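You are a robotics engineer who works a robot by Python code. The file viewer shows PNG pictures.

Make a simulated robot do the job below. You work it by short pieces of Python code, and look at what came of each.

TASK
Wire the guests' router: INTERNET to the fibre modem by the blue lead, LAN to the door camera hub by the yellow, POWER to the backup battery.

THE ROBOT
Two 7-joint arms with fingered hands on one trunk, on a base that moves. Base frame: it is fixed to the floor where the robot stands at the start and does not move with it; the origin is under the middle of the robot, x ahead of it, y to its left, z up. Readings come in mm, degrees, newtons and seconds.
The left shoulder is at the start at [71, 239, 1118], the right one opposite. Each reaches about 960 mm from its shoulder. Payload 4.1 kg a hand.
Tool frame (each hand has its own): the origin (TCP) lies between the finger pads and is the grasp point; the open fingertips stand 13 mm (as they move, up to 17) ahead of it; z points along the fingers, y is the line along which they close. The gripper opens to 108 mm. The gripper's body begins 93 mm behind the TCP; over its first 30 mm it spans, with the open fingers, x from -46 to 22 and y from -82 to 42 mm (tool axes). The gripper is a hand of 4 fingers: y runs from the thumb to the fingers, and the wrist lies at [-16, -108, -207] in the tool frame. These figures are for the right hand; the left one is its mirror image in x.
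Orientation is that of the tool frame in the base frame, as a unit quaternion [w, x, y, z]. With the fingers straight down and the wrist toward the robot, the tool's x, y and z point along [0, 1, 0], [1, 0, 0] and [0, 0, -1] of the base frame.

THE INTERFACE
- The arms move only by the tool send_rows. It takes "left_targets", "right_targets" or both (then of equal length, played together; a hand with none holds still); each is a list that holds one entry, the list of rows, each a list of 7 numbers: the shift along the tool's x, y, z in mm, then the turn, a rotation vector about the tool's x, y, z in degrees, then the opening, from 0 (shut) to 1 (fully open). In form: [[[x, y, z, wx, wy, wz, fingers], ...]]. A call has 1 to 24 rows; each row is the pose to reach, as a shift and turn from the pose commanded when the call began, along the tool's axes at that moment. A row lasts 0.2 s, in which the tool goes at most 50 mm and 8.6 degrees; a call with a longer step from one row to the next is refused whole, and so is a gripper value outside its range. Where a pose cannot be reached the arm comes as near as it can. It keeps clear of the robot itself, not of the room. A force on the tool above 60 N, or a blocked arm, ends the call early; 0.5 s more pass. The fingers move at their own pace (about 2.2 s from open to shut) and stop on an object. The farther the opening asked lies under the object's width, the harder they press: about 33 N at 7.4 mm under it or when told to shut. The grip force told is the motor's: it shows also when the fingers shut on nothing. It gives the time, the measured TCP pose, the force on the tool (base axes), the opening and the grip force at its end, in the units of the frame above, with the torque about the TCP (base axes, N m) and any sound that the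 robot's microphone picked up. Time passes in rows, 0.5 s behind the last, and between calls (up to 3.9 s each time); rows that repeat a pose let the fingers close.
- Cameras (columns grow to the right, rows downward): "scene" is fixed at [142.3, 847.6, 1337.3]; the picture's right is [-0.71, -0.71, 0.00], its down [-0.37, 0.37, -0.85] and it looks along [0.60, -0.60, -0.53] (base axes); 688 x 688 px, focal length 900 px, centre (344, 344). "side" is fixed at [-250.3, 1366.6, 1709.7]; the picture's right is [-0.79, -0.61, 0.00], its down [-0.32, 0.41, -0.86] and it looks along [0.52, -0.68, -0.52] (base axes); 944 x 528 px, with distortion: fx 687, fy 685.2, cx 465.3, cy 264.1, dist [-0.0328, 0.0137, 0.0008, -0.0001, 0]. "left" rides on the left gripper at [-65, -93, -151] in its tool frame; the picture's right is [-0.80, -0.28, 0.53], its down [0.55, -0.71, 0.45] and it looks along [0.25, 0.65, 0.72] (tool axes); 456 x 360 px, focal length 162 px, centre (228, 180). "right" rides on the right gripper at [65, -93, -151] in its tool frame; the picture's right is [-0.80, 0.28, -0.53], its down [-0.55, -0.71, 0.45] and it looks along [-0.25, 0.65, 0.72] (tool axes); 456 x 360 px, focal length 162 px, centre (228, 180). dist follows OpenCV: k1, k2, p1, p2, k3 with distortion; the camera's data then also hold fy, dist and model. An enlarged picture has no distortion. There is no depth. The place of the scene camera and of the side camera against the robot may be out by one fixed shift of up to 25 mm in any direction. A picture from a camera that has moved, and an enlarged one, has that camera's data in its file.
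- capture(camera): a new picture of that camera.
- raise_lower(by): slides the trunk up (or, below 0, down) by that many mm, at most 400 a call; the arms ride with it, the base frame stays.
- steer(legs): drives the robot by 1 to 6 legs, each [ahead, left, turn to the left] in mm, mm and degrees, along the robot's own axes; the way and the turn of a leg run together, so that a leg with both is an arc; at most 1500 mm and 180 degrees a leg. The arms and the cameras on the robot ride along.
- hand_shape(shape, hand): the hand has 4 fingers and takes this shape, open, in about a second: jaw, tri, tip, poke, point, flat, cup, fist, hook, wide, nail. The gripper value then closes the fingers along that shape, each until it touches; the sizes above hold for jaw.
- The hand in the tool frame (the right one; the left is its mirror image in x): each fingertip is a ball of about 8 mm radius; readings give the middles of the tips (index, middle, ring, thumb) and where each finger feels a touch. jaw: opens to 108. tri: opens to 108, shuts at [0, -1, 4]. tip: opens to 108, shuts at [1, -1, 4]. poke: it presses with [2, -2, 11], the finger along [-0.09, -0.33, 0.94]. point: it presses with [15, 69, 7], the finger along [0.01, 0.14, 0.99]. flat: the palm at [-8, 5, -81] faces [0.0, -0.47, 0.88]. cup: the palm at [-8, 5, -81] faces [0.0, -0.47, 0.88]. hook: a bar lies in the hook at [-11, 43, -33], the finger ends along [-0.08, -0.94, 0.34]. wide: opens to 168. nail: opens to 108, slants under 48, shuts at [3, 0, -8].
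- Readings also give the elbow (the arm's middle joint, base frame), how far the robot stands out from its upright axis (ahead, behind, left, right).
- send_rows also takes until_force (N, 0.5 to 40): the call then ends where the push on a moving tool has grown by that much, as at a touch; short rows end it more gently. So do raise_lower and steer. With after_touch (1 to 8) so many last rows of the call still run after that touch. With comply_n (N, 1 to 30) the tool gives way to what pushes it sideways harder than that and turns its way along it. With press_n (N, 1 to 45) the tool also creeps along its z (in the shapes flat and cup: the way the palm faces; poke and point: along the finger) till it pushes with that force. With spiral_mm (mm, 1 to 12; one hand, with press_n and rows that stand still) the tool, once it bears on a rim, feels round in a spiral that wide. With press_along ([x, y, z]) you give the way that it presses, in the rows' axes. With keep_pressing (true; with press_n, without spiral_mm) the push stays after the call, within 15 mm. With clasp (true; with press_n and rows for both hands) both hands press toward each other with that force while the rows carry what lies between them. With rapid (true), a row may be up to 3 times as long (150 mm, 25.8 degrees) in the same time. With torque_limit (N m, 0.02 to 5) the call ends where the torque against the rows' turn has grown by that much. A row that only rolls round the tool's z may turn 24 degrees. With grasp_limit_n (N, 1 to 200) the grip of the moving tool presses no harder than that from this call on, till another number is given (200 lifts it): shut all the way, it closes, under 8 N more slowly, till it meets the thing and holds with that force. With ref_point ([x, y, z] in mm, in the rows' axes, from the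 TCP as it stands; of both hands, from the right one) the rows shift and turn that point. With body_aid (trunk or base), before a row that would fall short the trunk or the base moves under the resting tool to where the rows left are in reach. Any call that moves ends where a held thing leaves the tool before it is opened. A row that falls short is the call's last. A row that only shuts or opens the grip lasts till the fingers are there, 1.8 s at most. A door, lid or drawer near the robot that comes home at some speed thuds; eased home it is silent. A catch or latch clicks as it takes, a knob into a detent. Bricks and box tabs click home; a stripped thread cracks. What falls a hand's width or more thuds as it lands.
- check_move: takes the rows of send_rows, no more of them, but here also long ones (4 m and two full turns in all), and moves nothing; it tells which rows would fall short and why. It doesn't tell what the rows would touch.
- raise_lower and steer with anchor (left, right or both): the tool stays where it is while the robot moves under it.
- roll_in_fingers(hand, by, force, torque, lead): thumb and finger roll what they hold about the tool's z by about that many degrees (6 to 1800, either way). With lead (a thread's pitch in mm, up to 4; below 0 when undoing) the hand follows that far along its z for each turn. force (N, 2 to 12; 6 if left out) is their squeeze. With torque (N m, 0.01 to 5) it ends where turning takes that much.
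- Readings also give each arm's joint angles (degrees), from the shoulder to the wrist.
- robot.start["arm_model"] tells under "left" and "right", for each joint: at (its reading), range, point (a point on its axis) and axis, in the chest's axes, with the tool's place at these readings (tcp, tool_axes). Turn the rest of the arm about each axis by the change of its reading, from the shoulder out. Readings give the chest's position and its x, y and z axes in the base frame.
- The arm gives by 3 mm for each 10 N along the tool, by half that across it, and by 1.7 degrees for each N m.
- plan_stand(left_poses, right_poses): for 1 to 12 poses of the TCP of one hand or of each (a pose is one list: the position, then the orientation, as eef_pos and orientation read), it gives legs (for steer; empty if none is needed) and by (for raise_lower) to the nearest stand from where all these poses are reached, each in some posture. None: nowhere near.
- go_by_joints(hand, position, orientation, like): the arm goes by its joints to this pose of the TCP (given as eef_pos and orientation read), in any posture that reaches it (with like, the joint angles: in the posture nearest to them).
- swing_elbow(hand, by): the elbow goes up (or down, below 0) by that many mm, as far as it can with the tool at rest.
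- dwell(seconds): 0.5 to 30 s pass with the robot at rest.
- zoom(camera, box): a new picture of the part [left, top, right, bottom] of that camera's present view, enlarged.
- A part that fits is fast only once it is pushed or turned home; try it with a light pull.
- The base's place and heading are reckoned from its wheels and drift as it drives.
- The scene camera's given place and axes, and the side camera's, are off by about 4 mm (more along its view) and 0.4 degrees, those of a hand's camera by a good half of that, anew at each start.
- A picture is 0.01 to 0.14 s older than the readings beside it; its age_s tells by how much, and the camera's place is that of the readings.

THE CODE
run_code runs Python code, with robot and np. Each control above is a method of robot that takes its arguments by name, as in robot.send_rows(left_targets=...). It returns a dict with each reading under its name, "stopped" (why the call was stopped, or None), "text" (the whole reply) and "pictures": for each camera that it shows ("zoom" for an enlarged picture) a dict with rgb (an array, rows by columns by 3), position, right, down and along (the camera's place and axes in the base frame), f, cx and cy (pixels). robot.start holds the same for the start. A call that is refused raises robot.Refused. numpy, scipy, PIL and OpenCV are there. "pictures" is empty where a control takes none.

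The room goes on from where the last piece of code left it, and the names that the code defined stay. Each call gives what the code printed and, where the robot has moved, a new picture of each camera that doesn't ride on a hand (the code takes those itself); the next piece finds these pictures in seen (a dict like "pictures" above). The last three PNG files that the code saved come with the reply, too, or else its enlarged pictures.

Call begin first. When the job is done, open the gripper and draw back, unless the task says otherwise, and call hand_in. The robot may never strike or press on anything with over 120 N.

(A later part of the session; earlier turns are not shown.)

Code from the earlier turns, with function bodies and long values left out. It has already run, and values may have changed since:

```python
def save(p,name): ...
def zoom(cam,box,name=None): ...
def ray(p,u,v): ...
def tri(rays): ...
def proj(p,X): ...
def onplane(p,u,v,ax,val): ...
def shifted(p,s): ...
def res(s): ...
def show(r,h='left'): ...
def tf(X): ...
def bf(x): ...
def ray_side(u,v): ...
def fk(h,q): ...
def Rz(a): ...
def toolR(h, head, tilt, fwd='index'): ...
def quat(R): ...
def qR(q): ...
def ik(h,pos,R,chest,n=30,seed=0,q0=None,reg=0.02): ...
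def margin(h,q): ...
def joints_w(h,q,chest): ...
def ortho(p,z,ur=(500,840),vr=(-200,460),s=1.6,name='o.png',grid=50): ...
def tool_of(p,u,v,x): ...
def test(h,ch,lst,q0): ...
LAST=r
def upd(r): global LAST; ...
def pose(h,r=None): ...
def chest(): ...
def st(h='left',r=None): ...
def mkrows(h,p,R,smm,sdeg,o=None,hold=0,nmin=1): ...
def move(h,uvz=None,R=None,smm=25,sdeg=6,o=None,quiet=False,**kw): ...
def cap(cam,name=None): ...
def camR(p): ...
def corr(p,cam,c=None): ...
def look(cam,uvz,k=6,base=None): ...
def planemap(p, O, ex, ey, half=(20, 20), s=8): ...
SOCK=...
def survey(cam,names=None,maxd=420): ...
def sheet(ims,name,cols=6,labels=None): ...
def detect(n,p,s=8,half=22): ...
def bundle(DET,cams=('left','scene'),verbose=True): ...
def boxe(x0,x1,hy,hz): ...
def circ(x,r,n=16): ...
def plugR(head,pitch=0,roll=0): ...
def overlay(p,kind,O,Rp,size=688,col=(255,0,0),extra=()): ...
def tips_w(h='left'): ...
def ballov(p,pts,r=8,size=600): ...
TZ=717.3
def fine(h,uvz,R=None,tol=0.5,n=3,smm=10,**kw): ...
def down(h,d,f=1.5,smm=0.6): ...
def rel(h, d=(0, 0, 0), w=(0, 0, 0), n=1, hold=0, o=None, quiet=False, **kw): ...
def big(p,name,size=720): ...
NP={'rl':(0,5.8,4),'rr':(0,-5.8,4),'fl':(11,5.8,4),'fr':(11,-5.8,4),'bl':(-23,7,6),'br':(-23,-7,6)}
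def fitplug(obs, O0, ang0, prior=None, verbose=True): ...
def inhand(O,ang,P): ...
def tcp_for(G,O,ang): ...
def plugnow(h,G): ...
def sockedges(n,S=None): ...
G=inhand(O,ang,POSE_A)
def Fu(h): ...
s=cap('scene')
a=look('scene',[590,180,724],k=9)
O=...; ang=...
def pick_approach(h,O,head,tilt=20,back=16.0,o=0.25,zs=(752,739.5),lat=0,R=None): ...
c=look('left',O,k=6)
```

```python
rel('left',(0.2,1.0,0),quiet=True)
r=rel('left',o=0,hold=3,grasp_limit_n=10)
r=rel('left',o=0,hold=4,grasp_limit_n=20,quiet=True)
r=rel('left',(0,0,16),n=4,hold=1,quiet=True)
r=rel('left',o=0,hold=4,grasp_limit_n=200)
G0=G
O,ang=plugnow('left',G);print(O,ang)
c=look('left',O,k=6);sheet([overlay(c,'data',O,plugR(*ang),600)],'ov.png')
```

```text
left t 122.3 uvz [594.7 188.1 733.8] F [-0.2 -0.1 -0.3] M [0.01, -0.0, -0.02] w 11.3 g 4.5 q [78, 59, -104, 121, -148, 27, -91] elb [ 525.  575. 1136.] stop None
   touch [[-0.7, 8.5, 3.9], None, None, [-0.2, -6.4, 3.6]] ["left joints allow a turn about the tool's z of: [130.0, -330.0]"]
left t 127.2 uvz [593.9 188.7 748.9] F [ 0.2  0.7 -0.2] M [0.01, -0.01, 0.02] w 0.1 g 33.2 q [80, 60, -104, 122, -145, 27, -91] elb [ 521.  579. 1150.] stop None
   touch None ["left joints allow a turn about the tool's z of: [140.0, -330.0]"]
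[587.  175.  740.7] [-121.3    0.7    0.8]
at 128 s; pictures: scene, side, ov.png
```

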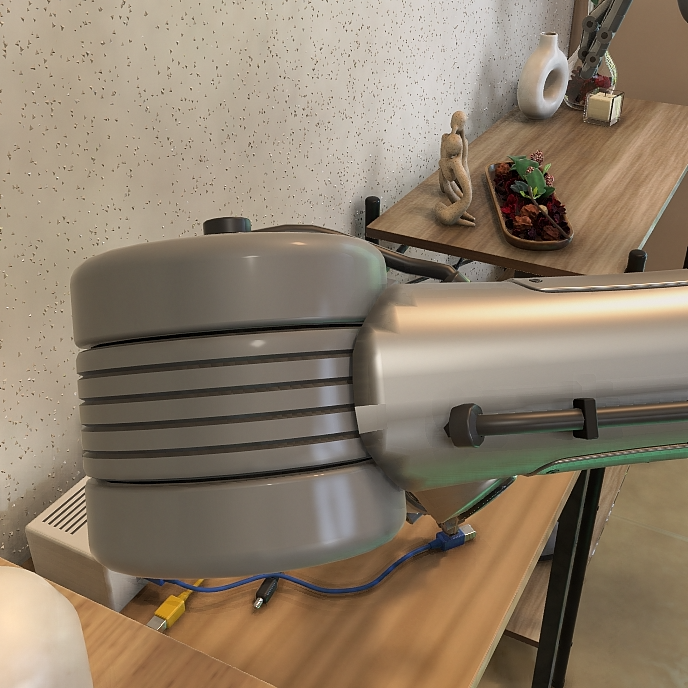

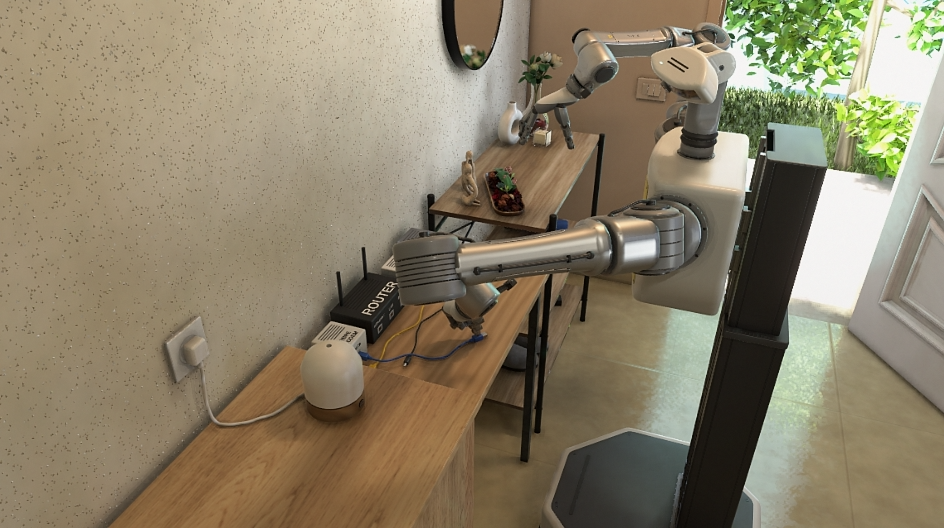

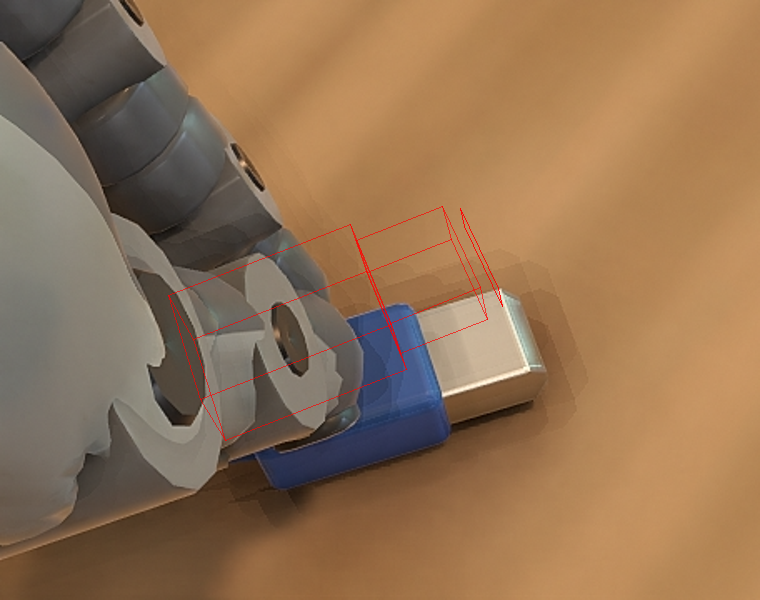

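```python
move('left',[600,150,790],quiet=True)
move('left',[620,80,780],toolR('left',0,20),o=0.16)
move('left',[620,60,750],toolR('left',90,20))
def probe(h,z0,d=14):
    move(h,np.r_[tf(pose(h)[0])[:2],z0],quiet=True,smm=8,until_force=3);r=down(h,d,f=2.5)
    T_=tips_w(h);print('   tips',LAST[h+'_fingertips'][0],LAST[h+'_fingertips'][3],'z',round(T_[0][2],1),round(T_[3][2],1))
    a=look('scene',(T_[0]+T_[3])/2,k=8);im=ballov(a,[T_[0],T_[3]],size=500)
    rel(h,(0,0,15),n=2,quiet=True);return im
ims=[probe('left',739)]
upd(robot.hand_shape(shape='nail',hand='left'));rel('left',o=0.2,hold=2)
ims.append(probe('left',738,18))
rel('left',o=0.14,hold=2)
ims.append(probe('left',733,16))
sheet(ims,'ov.png')
```

```text
left t 135.1 uvz [618.6  79.2 779.9] F [-0.2 -0.   0.3] M [-0.01, 0.02, -0.04] w 14.6 g 0.0 q [93, 10, -99, 91, -101, 103, 16] elb [ 603.  255. 1129.] stop None
    err 1.7 mm 0.3 deg
left t 138.8 uvz [621.5  60.1 752.5] F [0.  1.6 0.3] M [0.01, -0.04, 0.02] w 14.6 g 0.1 q [80, 7, -94, 51, -64, 102, 64] elb [ 592.  259. 1048.] stop None
    err 2.9 mm 0.2 deg
left t 142.0 uvz [621.3  60.4 733.4] F [ 0.3 -1.1  0. ] M [0.0, 0.01, 0.01] w 15.7 g 0.1 q [79, 6, -95, 49, -65, 101, 62] elb [ 589.  255. 1035.] stop stopped in row 8 (left hand): the force on the tool changed by as much as was asked; the commanded pose now lies on the row's line, as far along as the tool got
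   touch None
   tips [-1.2, 16.3, 4.8] [-0.2, -17.0, 3.3] z 729.3 730.3
left t 146.2 uvz [621.8  59.8 750.2] F [-1.3 -0.5 -0.1] M [0.0, 0.0, -0.03] w 21.9 g 0.0 q [80, 7, -94, 51, -64, 102, 64] elb [ 589.  259. 1048.] stop None
   touch None ["left joints allow a turn about the tool's z of: [250.0, -90.0]"]
left t 152.7 uvz [621.9  59.2 720.5] F [ 0.1 -0.3  0.1] M [0.02, -0.02, -0.04] w 22.5 g 0.1 q [78, 5, -96, 47, -66, 100, 61] elb [ 587.  252. 1028.] stop stopped in row 24 (left hand): the force on the tool changed by as much as was asked; the commanded pose now lies on the row's line, as far along as the tool got
   touch None
   tips [-2.5, 18.0, -7.4] [-0.7, -18.9, -9.2] z 728.4 729.3
left t 154.3 uvz [622.3  60.8 734.9] F [ 0.3  0.5 -0.2] M [-0.02, -0.01, 0.05] w 15.9 g 0.1 q [79, 6, -95, 49, -65, 101, 63] elb [ 590.  255. 1036.] stop None
   touch None ["left joints allow a turn about the tool's z of: [240.0, -90.0]"]
left t 160.3 uvz [620.9  59.6 720.3] F [ 0.8  0.2 -0.7] M [-0.03, 0.02, -0.03] w 15.4 g 0.1 q [78, 5, -96, 47, -66, 100, 61] elb [ 586.  249. 1028.] stop stopped in row 24 (left hand): the force on the tool changed by as much as was asked; the commanded pose now lies on the row's line, as far along as the tool got
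   touch [None, None, None, [3.9, -10.2, -0.4]]
   tips [-2.2, 16.1, -7.7] [-1.2, -16.3, -8.8] z 728.3 728.9
at 161 s; pictures: scene, side, ov.png
```

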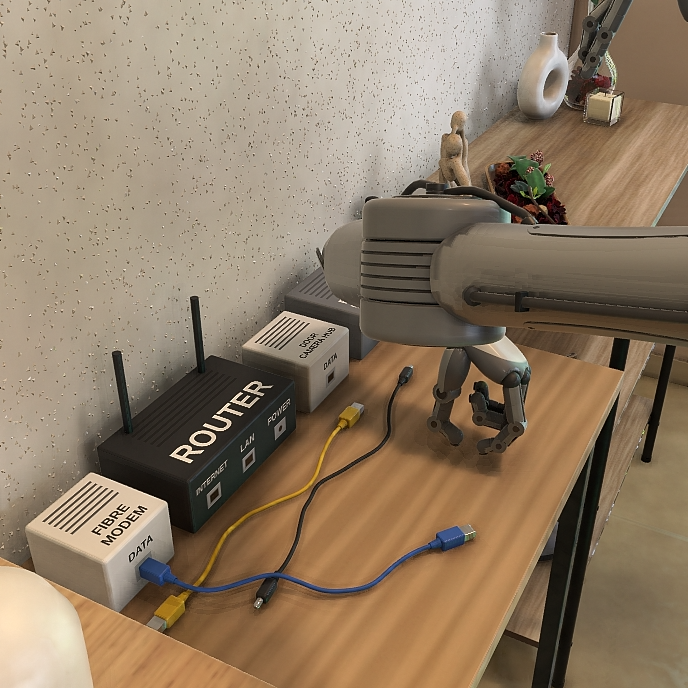

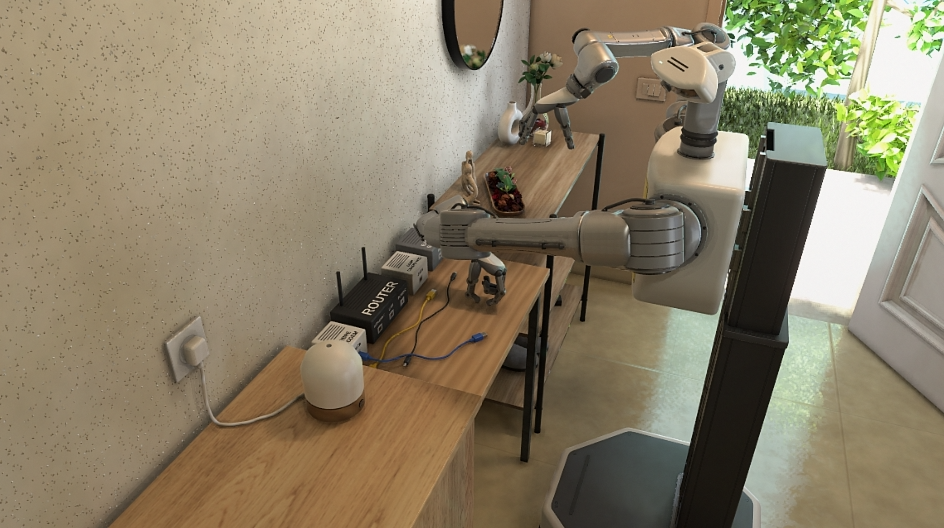

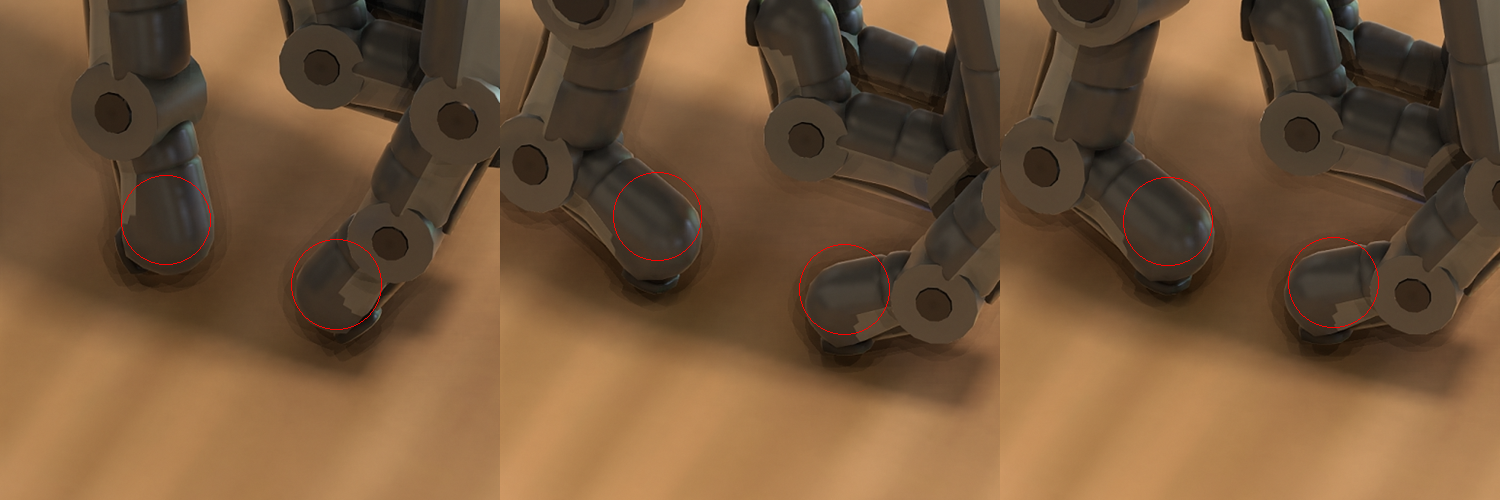

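```python
a=look('scene',[587,176,724],k=9);save(a,'p2.png')
move('left',[620,80,780],toolR('left',0,15),o=0.23,quiet=True)
move('left',[600,197,755],toolR('left',-120,15))
c=look('left',[587,176,724],k=7);big(c,'p1.png')
```

```text
left t 169.1 uvz [601.4 196.5 754.6] F [ 0.5 -0.   0.9] M [-0.02, 0.04, 0.02] w 24.9 g 0.1 q [96, 52, -121, 126, -164, 32, -63] elb [ 560.  515. 1220.] stop None
    err 1.5 mm 0.4 deg
at 169 s; pictures: scene, side, p2.png, p1.png
```

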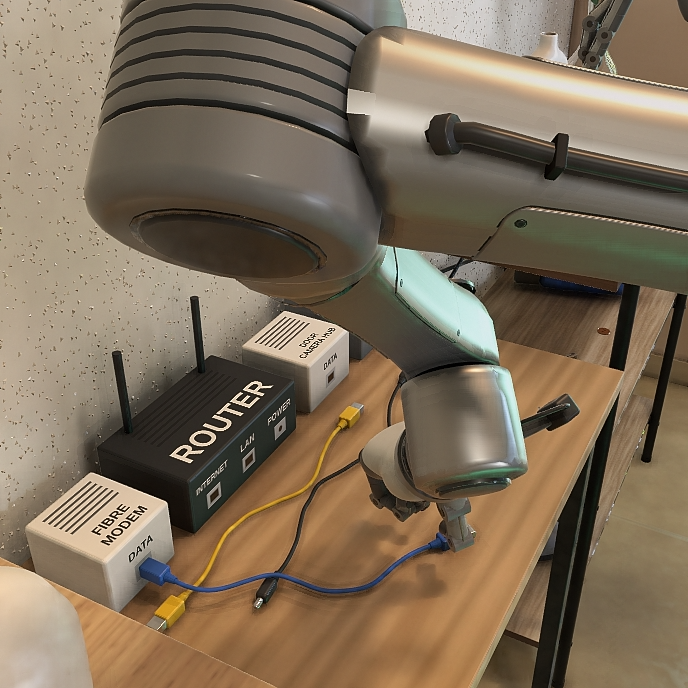

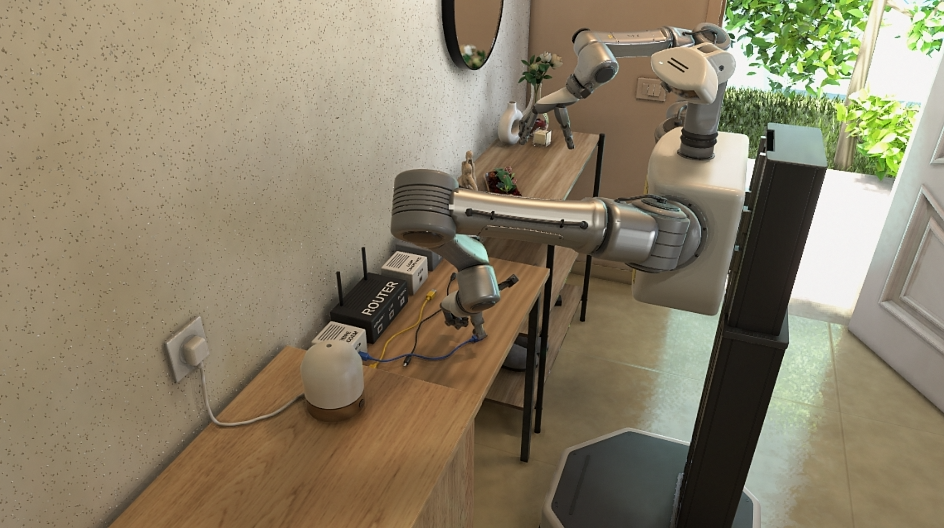

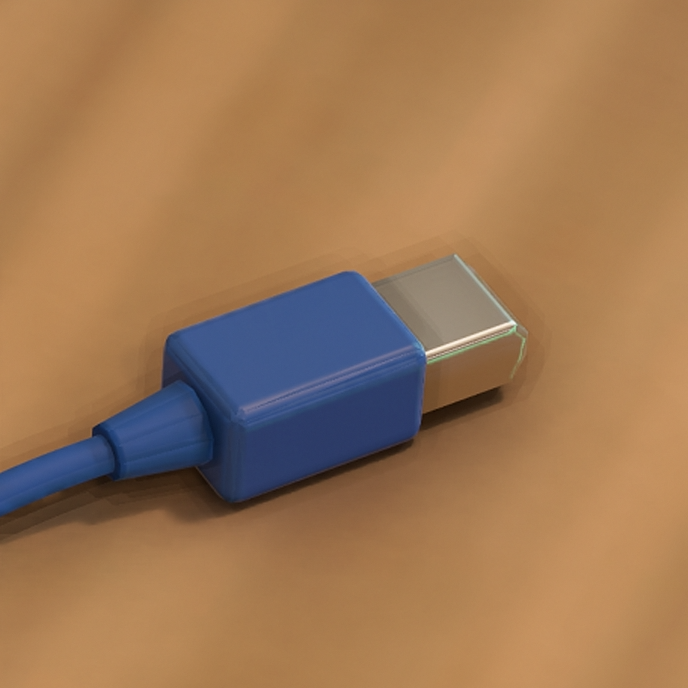

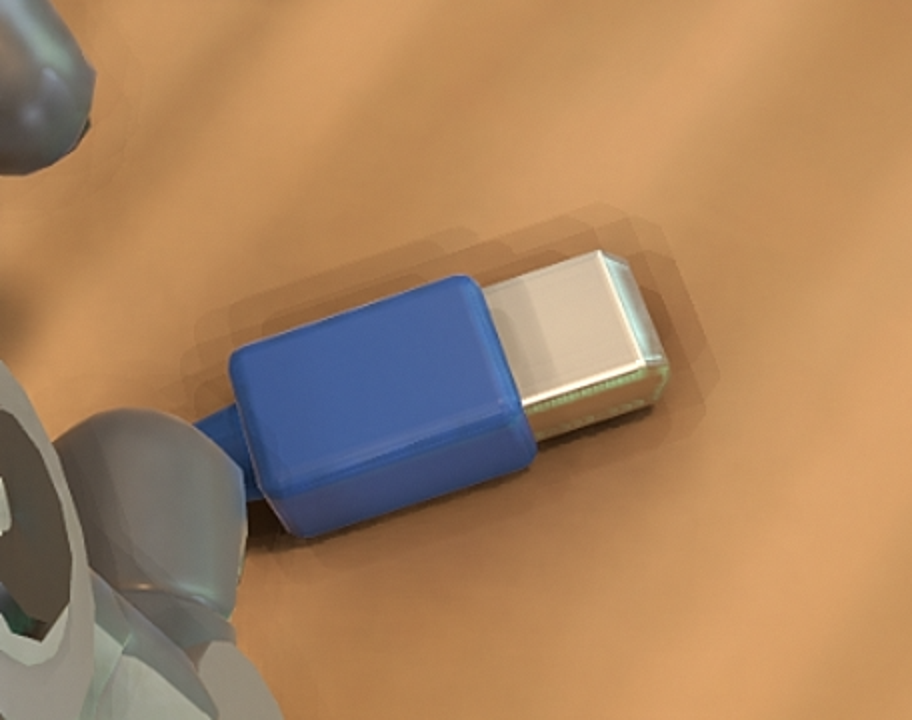

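```python
O,ang=fitplug([(a,1,dict(fl=(456,254),fr=(516,325),bl=(165,338),br=(238,419))),(c,2,dict(rl=(482,288),fl=(602,250),fr=(644,368),rr=(523,406),bl=(226,355),br=(274,496)))],[587,176,723.4],[-124,0,0],prior=[10,10,1,10,2,2])
upd(robot.swing_elbow(hand='left',by=-60));st()
pick_approach('left',O,ang[0],tilt=15,back=14,o=0.23,zs=(740,726))
c=look('left',O,k=6);sheet([overlay(c,'data',O,plugR(*ang),600)],'ov.png')
```

```text
O [582.6 173.6 723.8] head,pitch,roll [-126.     0.6   -0.2] sd [0.1 0.1 0.2 0.4 0.6 1. ] res [-1.2 -0.5 -0.8 -0.7  0.3 -1.5 -0.5  0.8  0.3  1.5 -0.6  0.6  1.3 -0.5
  0.5  0.8  1.9 -0.6 -0.9 -0.1 -0.4 -0.2  0.4 -0.2  0.3 -0.1]
left t 170.1 uvz [600.5 195.9 753.7] F [ 0.1  0.4 -0.6] M [-0.01, 0.01, 0.0] w 24.9 g 0.0 q [82, 59, -105, 123, -146, 33, -91] elb [ 532.  570. 1159.] stop None
left t 172.9 uvz [590.4 185.2 727.1] F [0.  0.5 0.7] M [0.02, -0.02, -0.02] w 24.9 g 0.0 q [80, 56, -106, 120, -147, 29, -96] elb [ 539.  561. 1138.] stop None
    iters 2 err [-0.4  0.3  1.1] rot [0.02, 0.41, -0.12]
left t 175.9 uvz [590.5 184.9 720.8] F [ 1.5 -0.2  0.7] M [0.01, 0.02, 0.03] w 25.1 g 0.2 q [79, 56, -105, 120, -148, 29, -96] elb [ 539.  561. 1135.] stop stopped in row 12 (left hand): the force on the tool changed by as much as was asked; the commanded pose now lies on the row's line, as far along as the tool got
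   touch [[3.7, 16.0, -0.5], None, None, None]
xy err [0.3 0.1 0. ]
at 176 s; pictures: scene, side, ov.png
```

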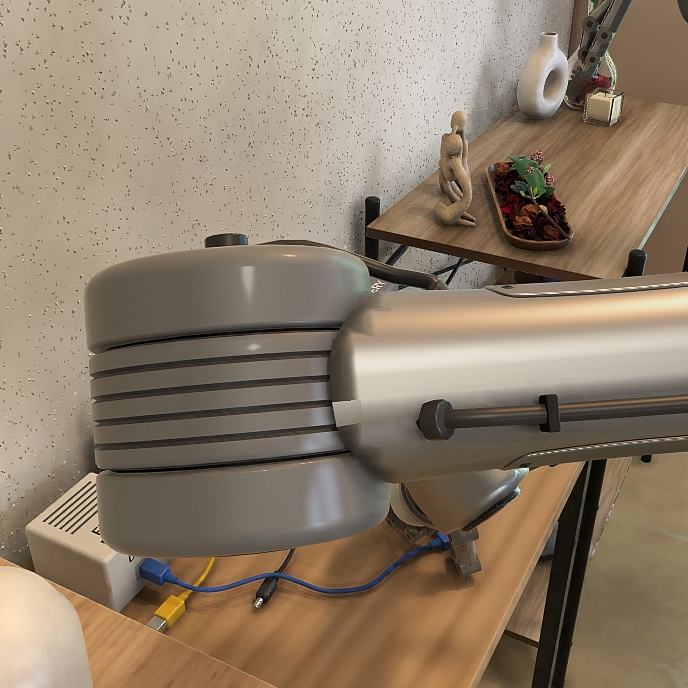

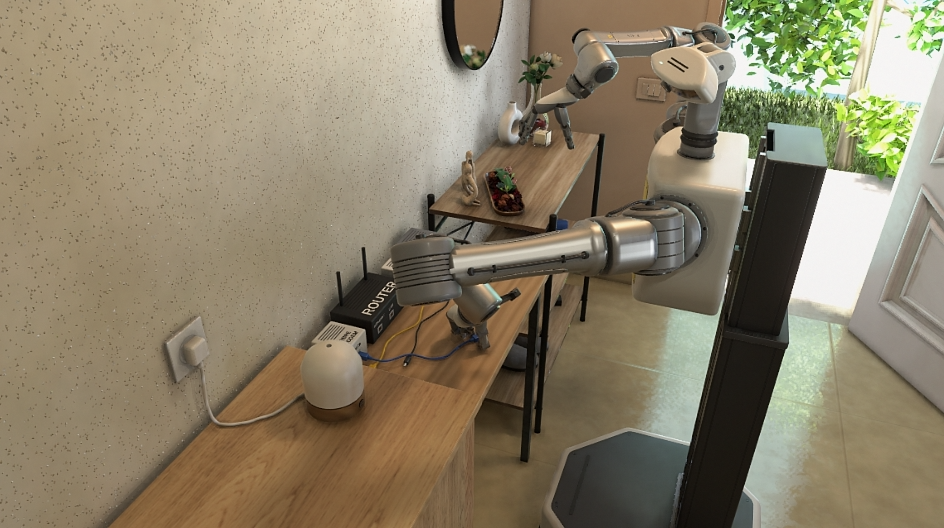

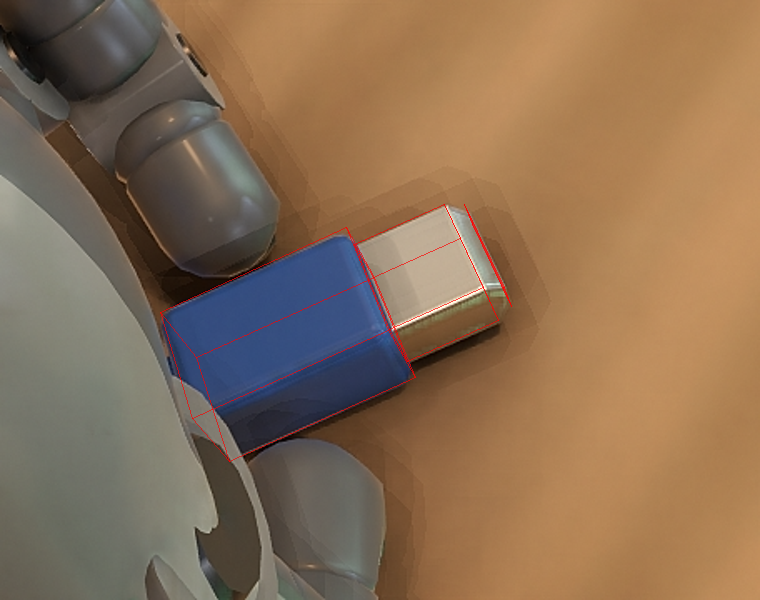

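```python
def along(h,d): return (pose(h)[1].T@bf(d)).tolist()
r=rel('left',hold=4,press_n=3,press_along=along('left',[0,0,-1]))
r=rel('left',o=0,hold=6,press_n=3,press_along=along('left',[0,0,-1]),grasp_limit_n=8)
r=rel('left',o=0,hold=4,grasp_limit_n=20)
print(LAST['left_fingertips'])
c=look('left',O,k=6);sheet([overlay(c,'data',O,plugR(*ang),600)],'ov.png')
```

```text
left t 177.0 uvz [590.2 184.9 720.6] F [1.  1.3 2.9] M [0.02, 0.02, 0.01] w 25.1 g 0.1 q [79, 56, -105, 120, -148, 29, -96] elb [ 539.  562. 1133.] stop None
   touch [[2.2, 16.2, -0.2], None, None, [5.4, -15.2, -0.7]] ["left joints allow a turn about the tool's z of: [130.0, -340.0]"]
left t 178.9 uvz [590.5 184.6 720. ] F [-0.2 -0.3  4.6] M [-0.0, -0.01, -0.05] w 13.3 g 6.8 q [79, 56, -105, 120, -148, 29, -96] elb [ 539.  560. 1131.] stop None
   touch [[0.2, 9.1, -4.4], None, None, [0.0, -6.7, -7.6]] ["left joints allow a turn about the tool's z of: [130.0, -340.0]"]
left t 180.4 uvz [590.7 184.8 719.7] F [ 1.  -0.7  3.9] M [-0.04, -0.03, 0.05] w 12.1 g 19.7 q [79, 56, -105, 120, -148, 29, -96] elb [ 539.  560. 1131.] stop None
   touch [[-1.0, 8.8, -6.6], None, None, [1.5, -5.8, -6.1]] ["left joints allow a turn about the tool's z of: [130.0, -340.0]"]
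[[-1.8, 12.9, -8.9], [9.6, -3.2, -63.8], [26.5, -5.1, -71.2], [-2.1, -11.5, -9.5]]
at 180 s; pictures: scene, side, ov.png
```

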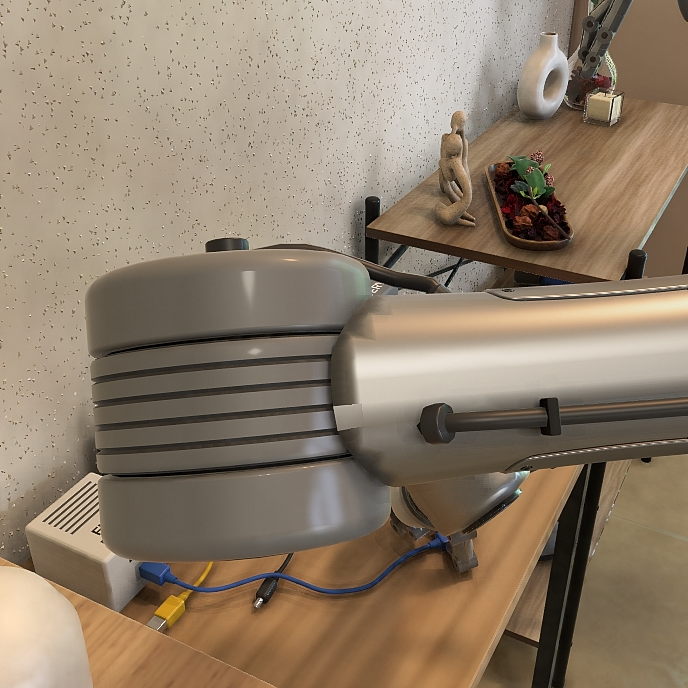

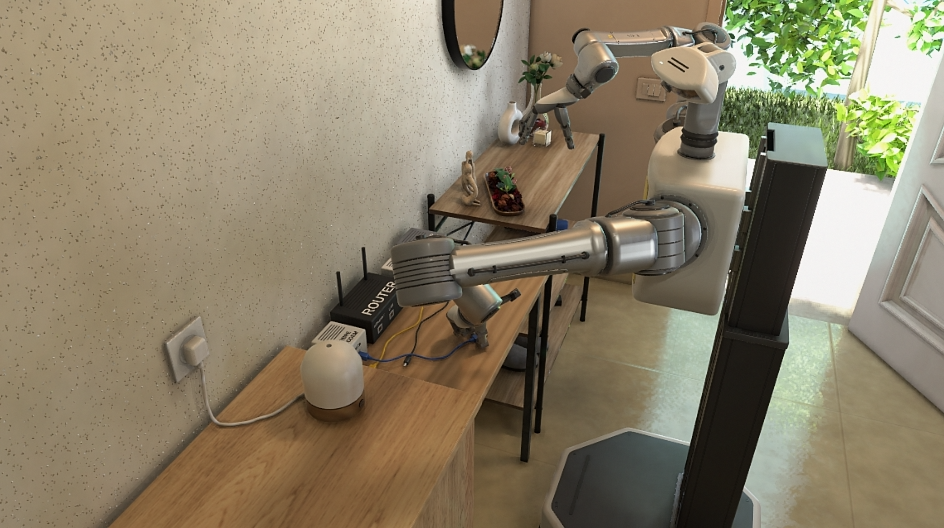

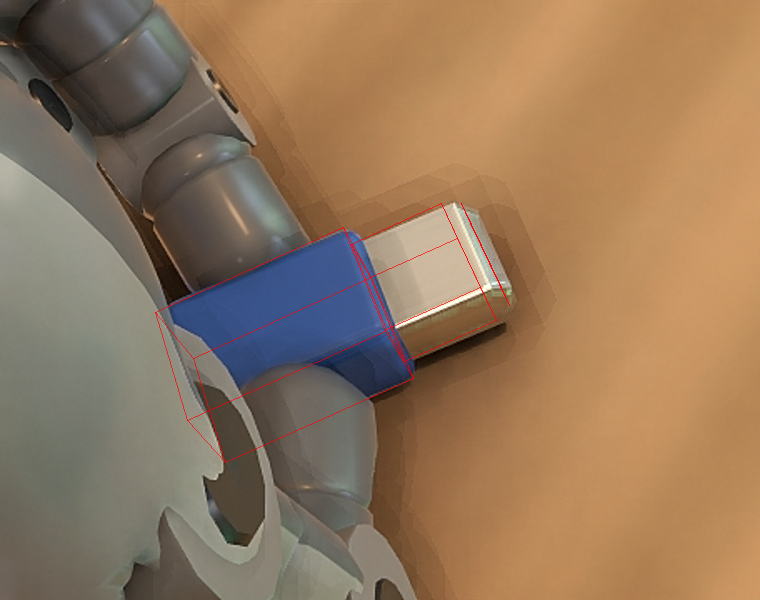

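```python
G=inhand(O+Rz(ang[0])@[0.8,0,0],[ang[0],0,0],pose('left'));print(G[0])
r=rel('left',(2,2,24),n=5,hold=1)
r=rel('left',o=0,hold=3,grasp_limit_n=200)
if LAST['left_width']>8:
    move('left',*tcp_for(G,[660,170,760],[-60,0,0]),smm=10,sdeg=5)
    move('left',*tcp_for(G,[730,230,760],[-10,0,0]),smm=10,sdeg=5)
O,ang=plugnow('left',G);print(O,ang)
c=look('left',O,k=6);sheet([overlay(c,'data',O,plugR(*ang),600)],'ov.png')
```

```text
[-15.2   0.   -0.1]
left t 182.1 uvz [591.1 187.  742.3] F [ 0.2 -0.2  0.2] M [-0.01, 0.0, 0.01] w 12.5 g 9.0 q [82, 57, -106, 121, -144, 28, -97] elb [ 535.  562. 1157.] stop None
   touch [[-2.2, 8.2, -8.2], None, None, [-0.9, -7.1, -9.6]] ["left joints allow a turn about the tool's z of: [130.0, -340.0]"]
left t 183.4 uvz [591.1 186.9 742.2] F [-0.4 -0.8  0.7] M [0.06, 0.06, -0.04] w 11.1 g 14.8 q [82, 57, -106, 121, -144, 28, -97] elb [ 535.  562. 1157.] stop None
   touch [[-1.8, 8.6, -8.6], None, None, [-1.6, -6.6, -8.0]] ["left joints allow a turn about the tool's z of: [130.0, -340.0]"]
left t 186.7 uvz [653.8 182.7 756.7] F [-0.7  0.6 -0.2] M [0.03, -0.05, 0.03] w 11.8 g 14.8 q [68, 43, -82, 122, -147, 91, -50] elb [ 559.  510. 1052.] stop None
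    err 1.4 mm 0.1 deg
left t 189.6 uvz [715.5 232.6 755.5] F [-0.5  0.2  0.6] M [-0.0, -0.04, 0.01] w 11.7 g 15.2 q [78, 35, -90, 97, -124, 102, -14] elb [ 594.  440. 1092.] stop None
    err 0.4 mm 0.6 deg
[729.9 230.1 759.7] [-9.8  0.3  0.5]
at 190 s; pictures: scene, side, ov.png
```

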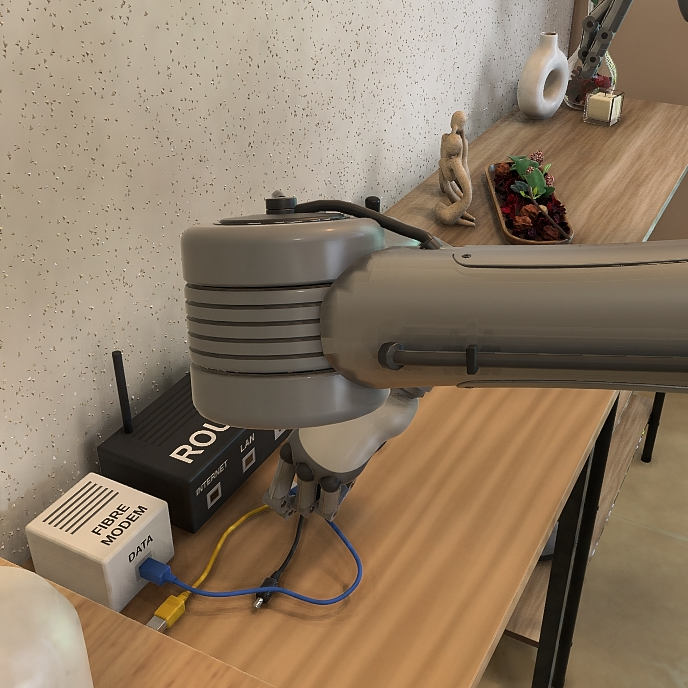

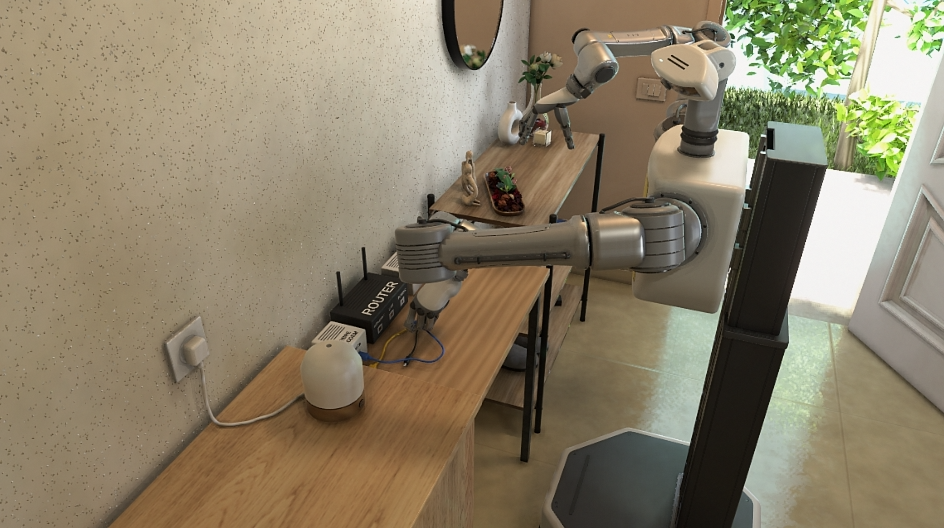

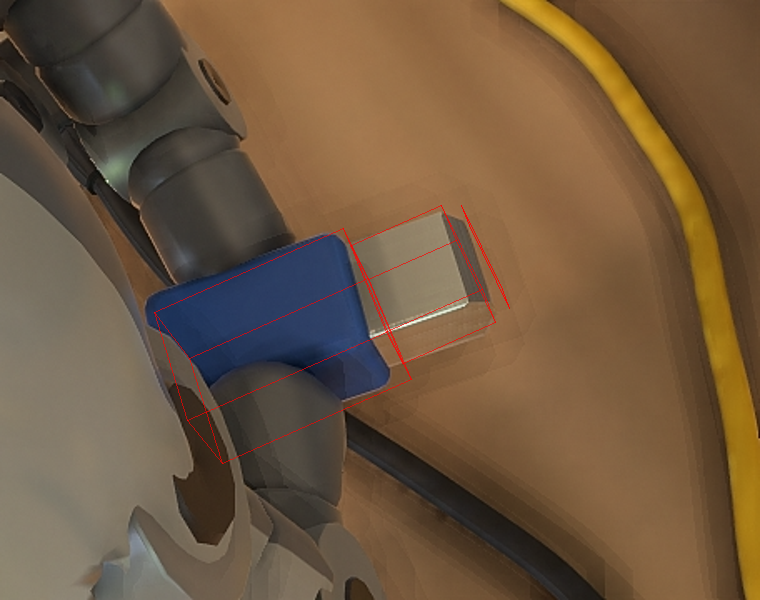

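```python
s_=SOCK['inet']
move('left',*tcp_for(G,s_+[-40,0,4],[0,0,0]),smm=6,sdeg=4)
O,ang=plugnow('left',G);print(O,ang)
a=look('scene',O+[3,0,0],k=10);c=look('left',O+[-3,0,0],k=8);POSE_A=pose('left')
save(a,'p2.png');big(c,'p1.png')
```

```text
left t 191.6 uvz [749.4 252.8 740.6] F [ 0.3  0.1 -0.3] M [-0.01, -0.04, 0.01] w 11.7 g 14.4 q [76, 34, -89, 86, -122, 101, -14] elb [ 591.  435. 1080.] stop None
    err 1.2 mm 0.4 deg
[764.1 252.7 744.6] [-0.4 -0.2  0. ]
at 192 s; pictures: scene, side, p2.png, p1.png
```

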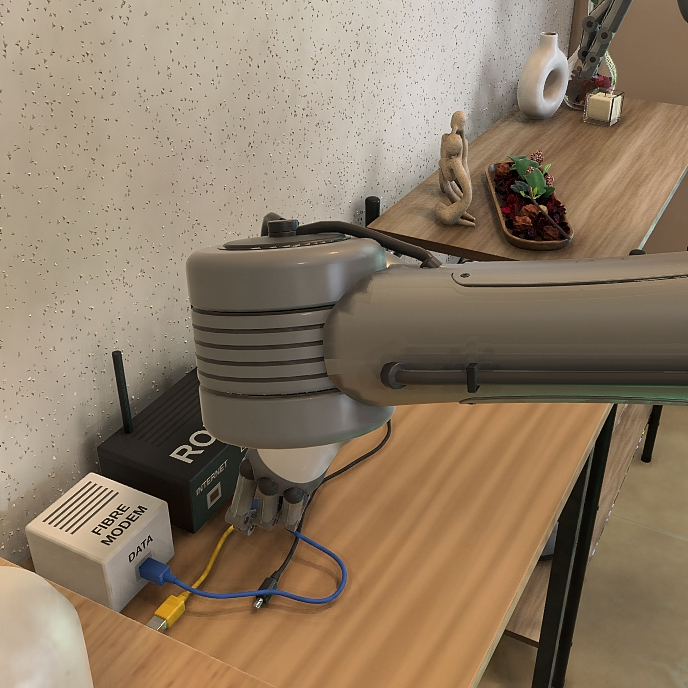

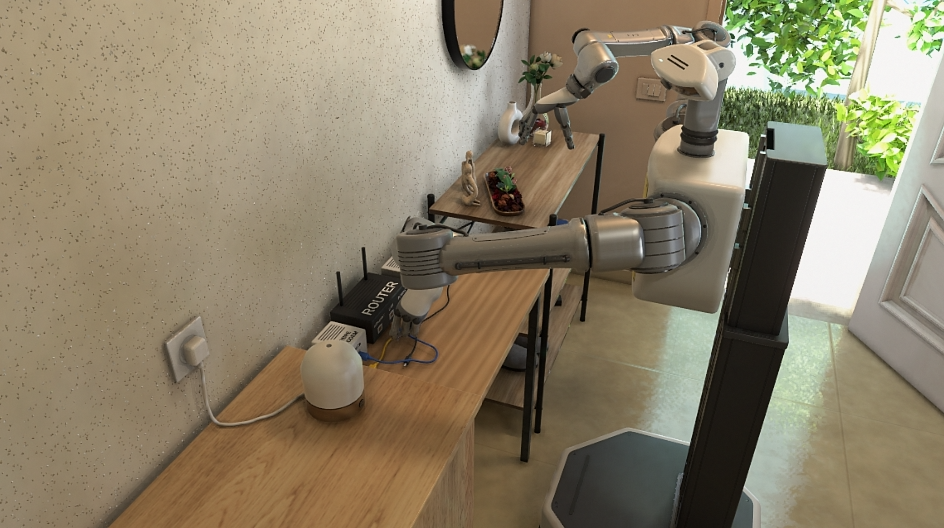

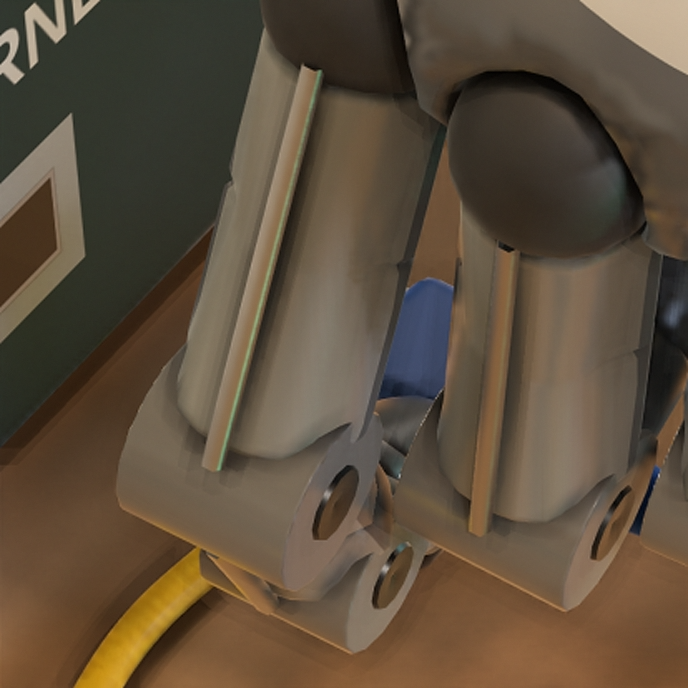

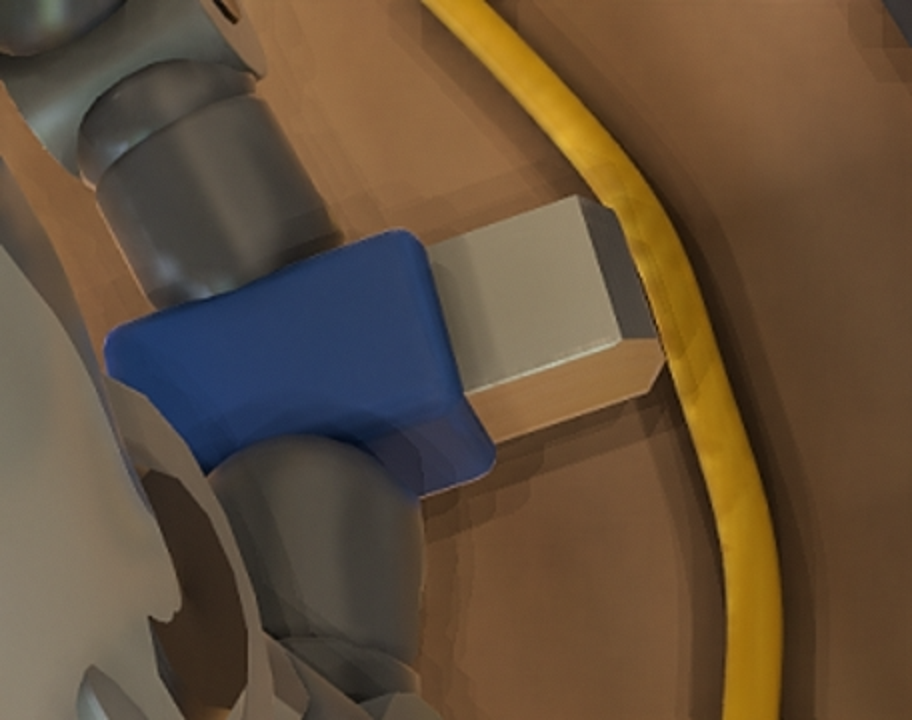

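```python
NP.update(frb=(11,-5.8,-4),flb=(11,5.8,-4),rrb=(0,-5.8,-4))
O1,ang1=fitplug([(c,2,dict(rl=(426,247),fl=(578,195),fr=(622,343),rr=(465,393),bl=(99,337),frb=(647,393)))],O,ang,prior=[3,1.5,1.5,8,8,8])
O2,ang2=fitplug([(c,2,dict(rl=(426,247),fl=(578,195),fr=(622,343),rr=(465,393),bl=(99,337),frb=(647,393))),(a,1,dict(br=(425,272)))],O,ang,prior=[3,1.5,1.5,8,8,8])
sheet([overlay(a,'data',O2,plugR(*ang2),600),overlay(c,'data',O2,plugR(*ang2),600)],'ov.png')
```

```text
O [761.8 253.  745.5] head,pitch,roll [-6.3  1.2  0.4] sd [0.1 0.6 0.9 0.8 1.3 1.6] res [-0.7  0.8 -0.8  0.2  0.5 -0.8  0.1  0.8  0.7 -1.3  0.5 -0.1 -0.8  0.2
  0.6 -0.7  0.2  0. ]
O [761.7 256.6 739.9] head,pitch,roll [  5.3 -32.4 -15.2] sd [0.1 0.2 0.3 0.8 0.6 1.2] res [  1.2   1.3  -6.8  12.3   7.7  -9.2  15.1 -17.2   7.3 -16.   -8.2   5.7
  34.1   3.1  -0.8   2.6  -3.2   0.7  -4.   -1.9]
at 192 s; pictures: ov.png
```

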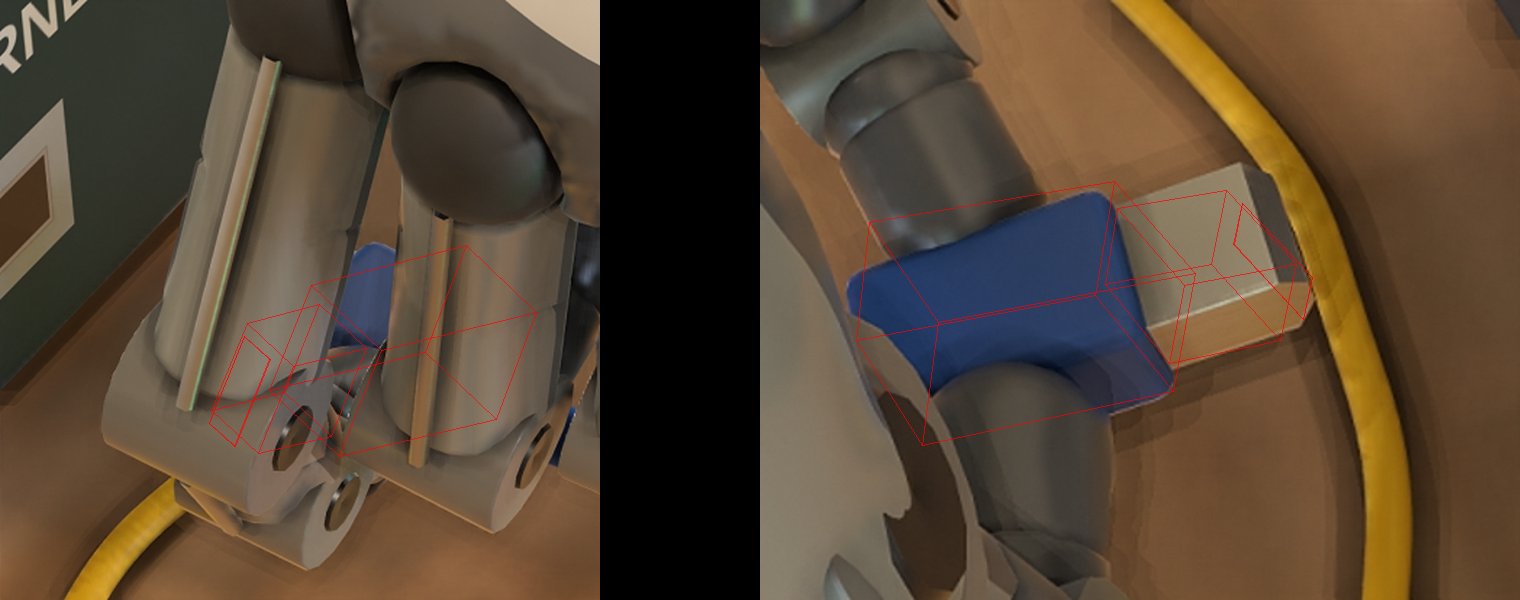

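```python
O2,ang2=fitplug([(c,2,dict(rl=(426,247),fl=(578,195),fr=(622,343),rr=(465,393),bl=(99,337),frb=(647,393))),(a,1,{(-0.5,-6.5,5.7):(423,277)})],O,ang,prior=[3,1.5,1.5,8,8,8])
sheet([overlay(a,'data',O2,plugR(*ang2),600),overlay(c,'data',O2,plugR(*ang2),600)],'ov.png')
```

```text
O [761.8 253.3 744.9] head,pitch,roll [-4.7 -1.9 -1.7] sd [0.1 0.1 0.2 0.7 1.2 1.4] res [-0.4  0.9 -0.7  0.6  1.7 -2.4  1.4 -0.9  0.5 -1.6  0.   0.2  3.5  0.7
 -0.8  0.4  0.2 -0.5 -0.2 -0.2]
at 192 s; pictures: ov.png
```

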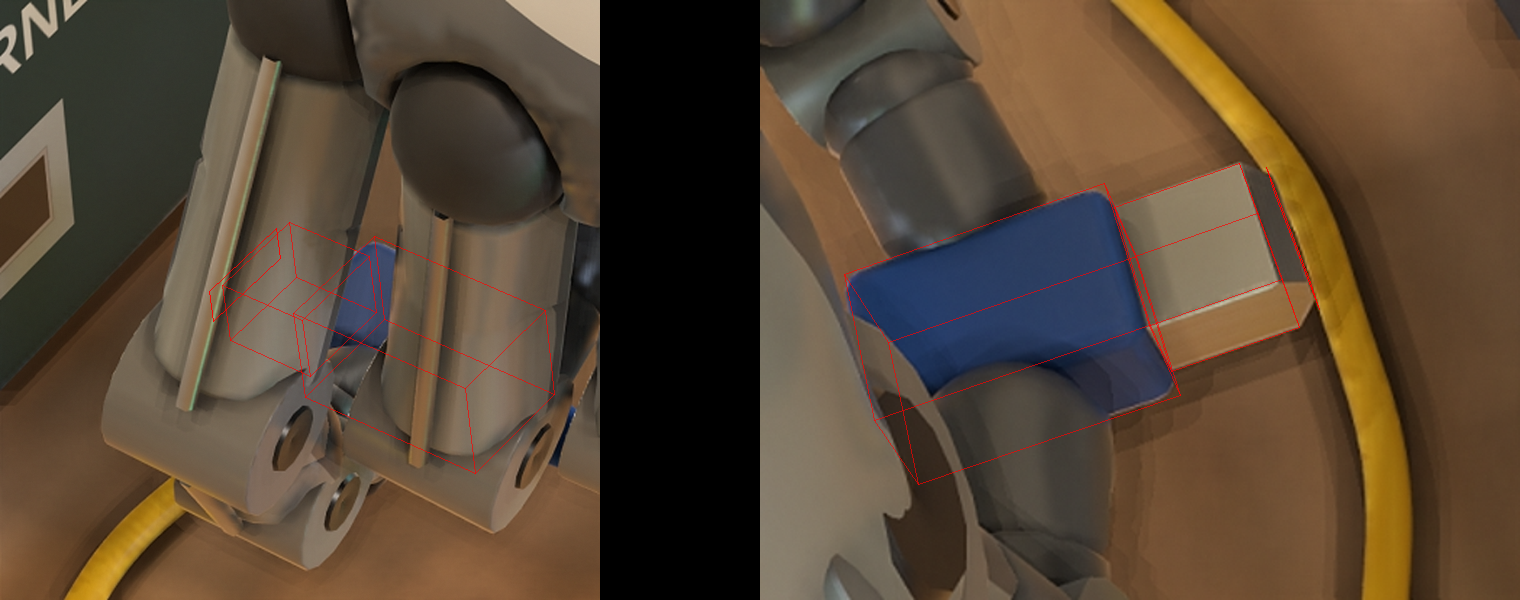

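```python
G=inhand(np.array([761.8,253.2,745.0]),[-5.7,0.4,0],POSE_A)
move('left',*tcp_for(G,s_+[-30,0,0],[0,0,0]),smm=3,sdeg=2)
def creep(h,G,target,n=3):
    O,ang=plugnow(h,G);rel(h,target-O,n=n,quiet=True,until_force=4);print('plug',*plugnow(h,G),'F',Fu(h),LAST['stopped'])
creep('left',G,s_+[-24,0,0]);creep('left',G,s_+[-18,0,0])
O,ang=plugnow('left',G);POSE_A=pose('left')
c=look('left',O+[5,0,0],k=8);big(c,'p1.png');c3=look('left',O+[0,0,20],k=3)
sheet([overlay(c,'data',O,plugR(*ang),600,extra=sockedges('inet')),overlay(c3,'data',O,plugR(*ang),600,extra=sockedges('inet'))],'ov.png')
```

```text
left t 193.1 uvz [764.2 253.2 735.5] F [ 0.3  0.5 -0.3] M [0.02, 0.01, -0.01] w 10.5 g 15.4 q [76, 32, -88, 80, -120, 101, -14] elb [ 594.  425. 1071.] stop None
    err 2.3 mm 0.3 deg
plug [781.1 252.6 742.4] [ 0.1  0.3 -0.1] F [ 1.2  0.4 -0.4] None
plug [784.5 253.3 741.8] [ 0.1  0.3 -0.1] F [ 0.3 -0.2 -0.2] None
at 195 s; pictures: scene, side, p1.png, ov.png
```

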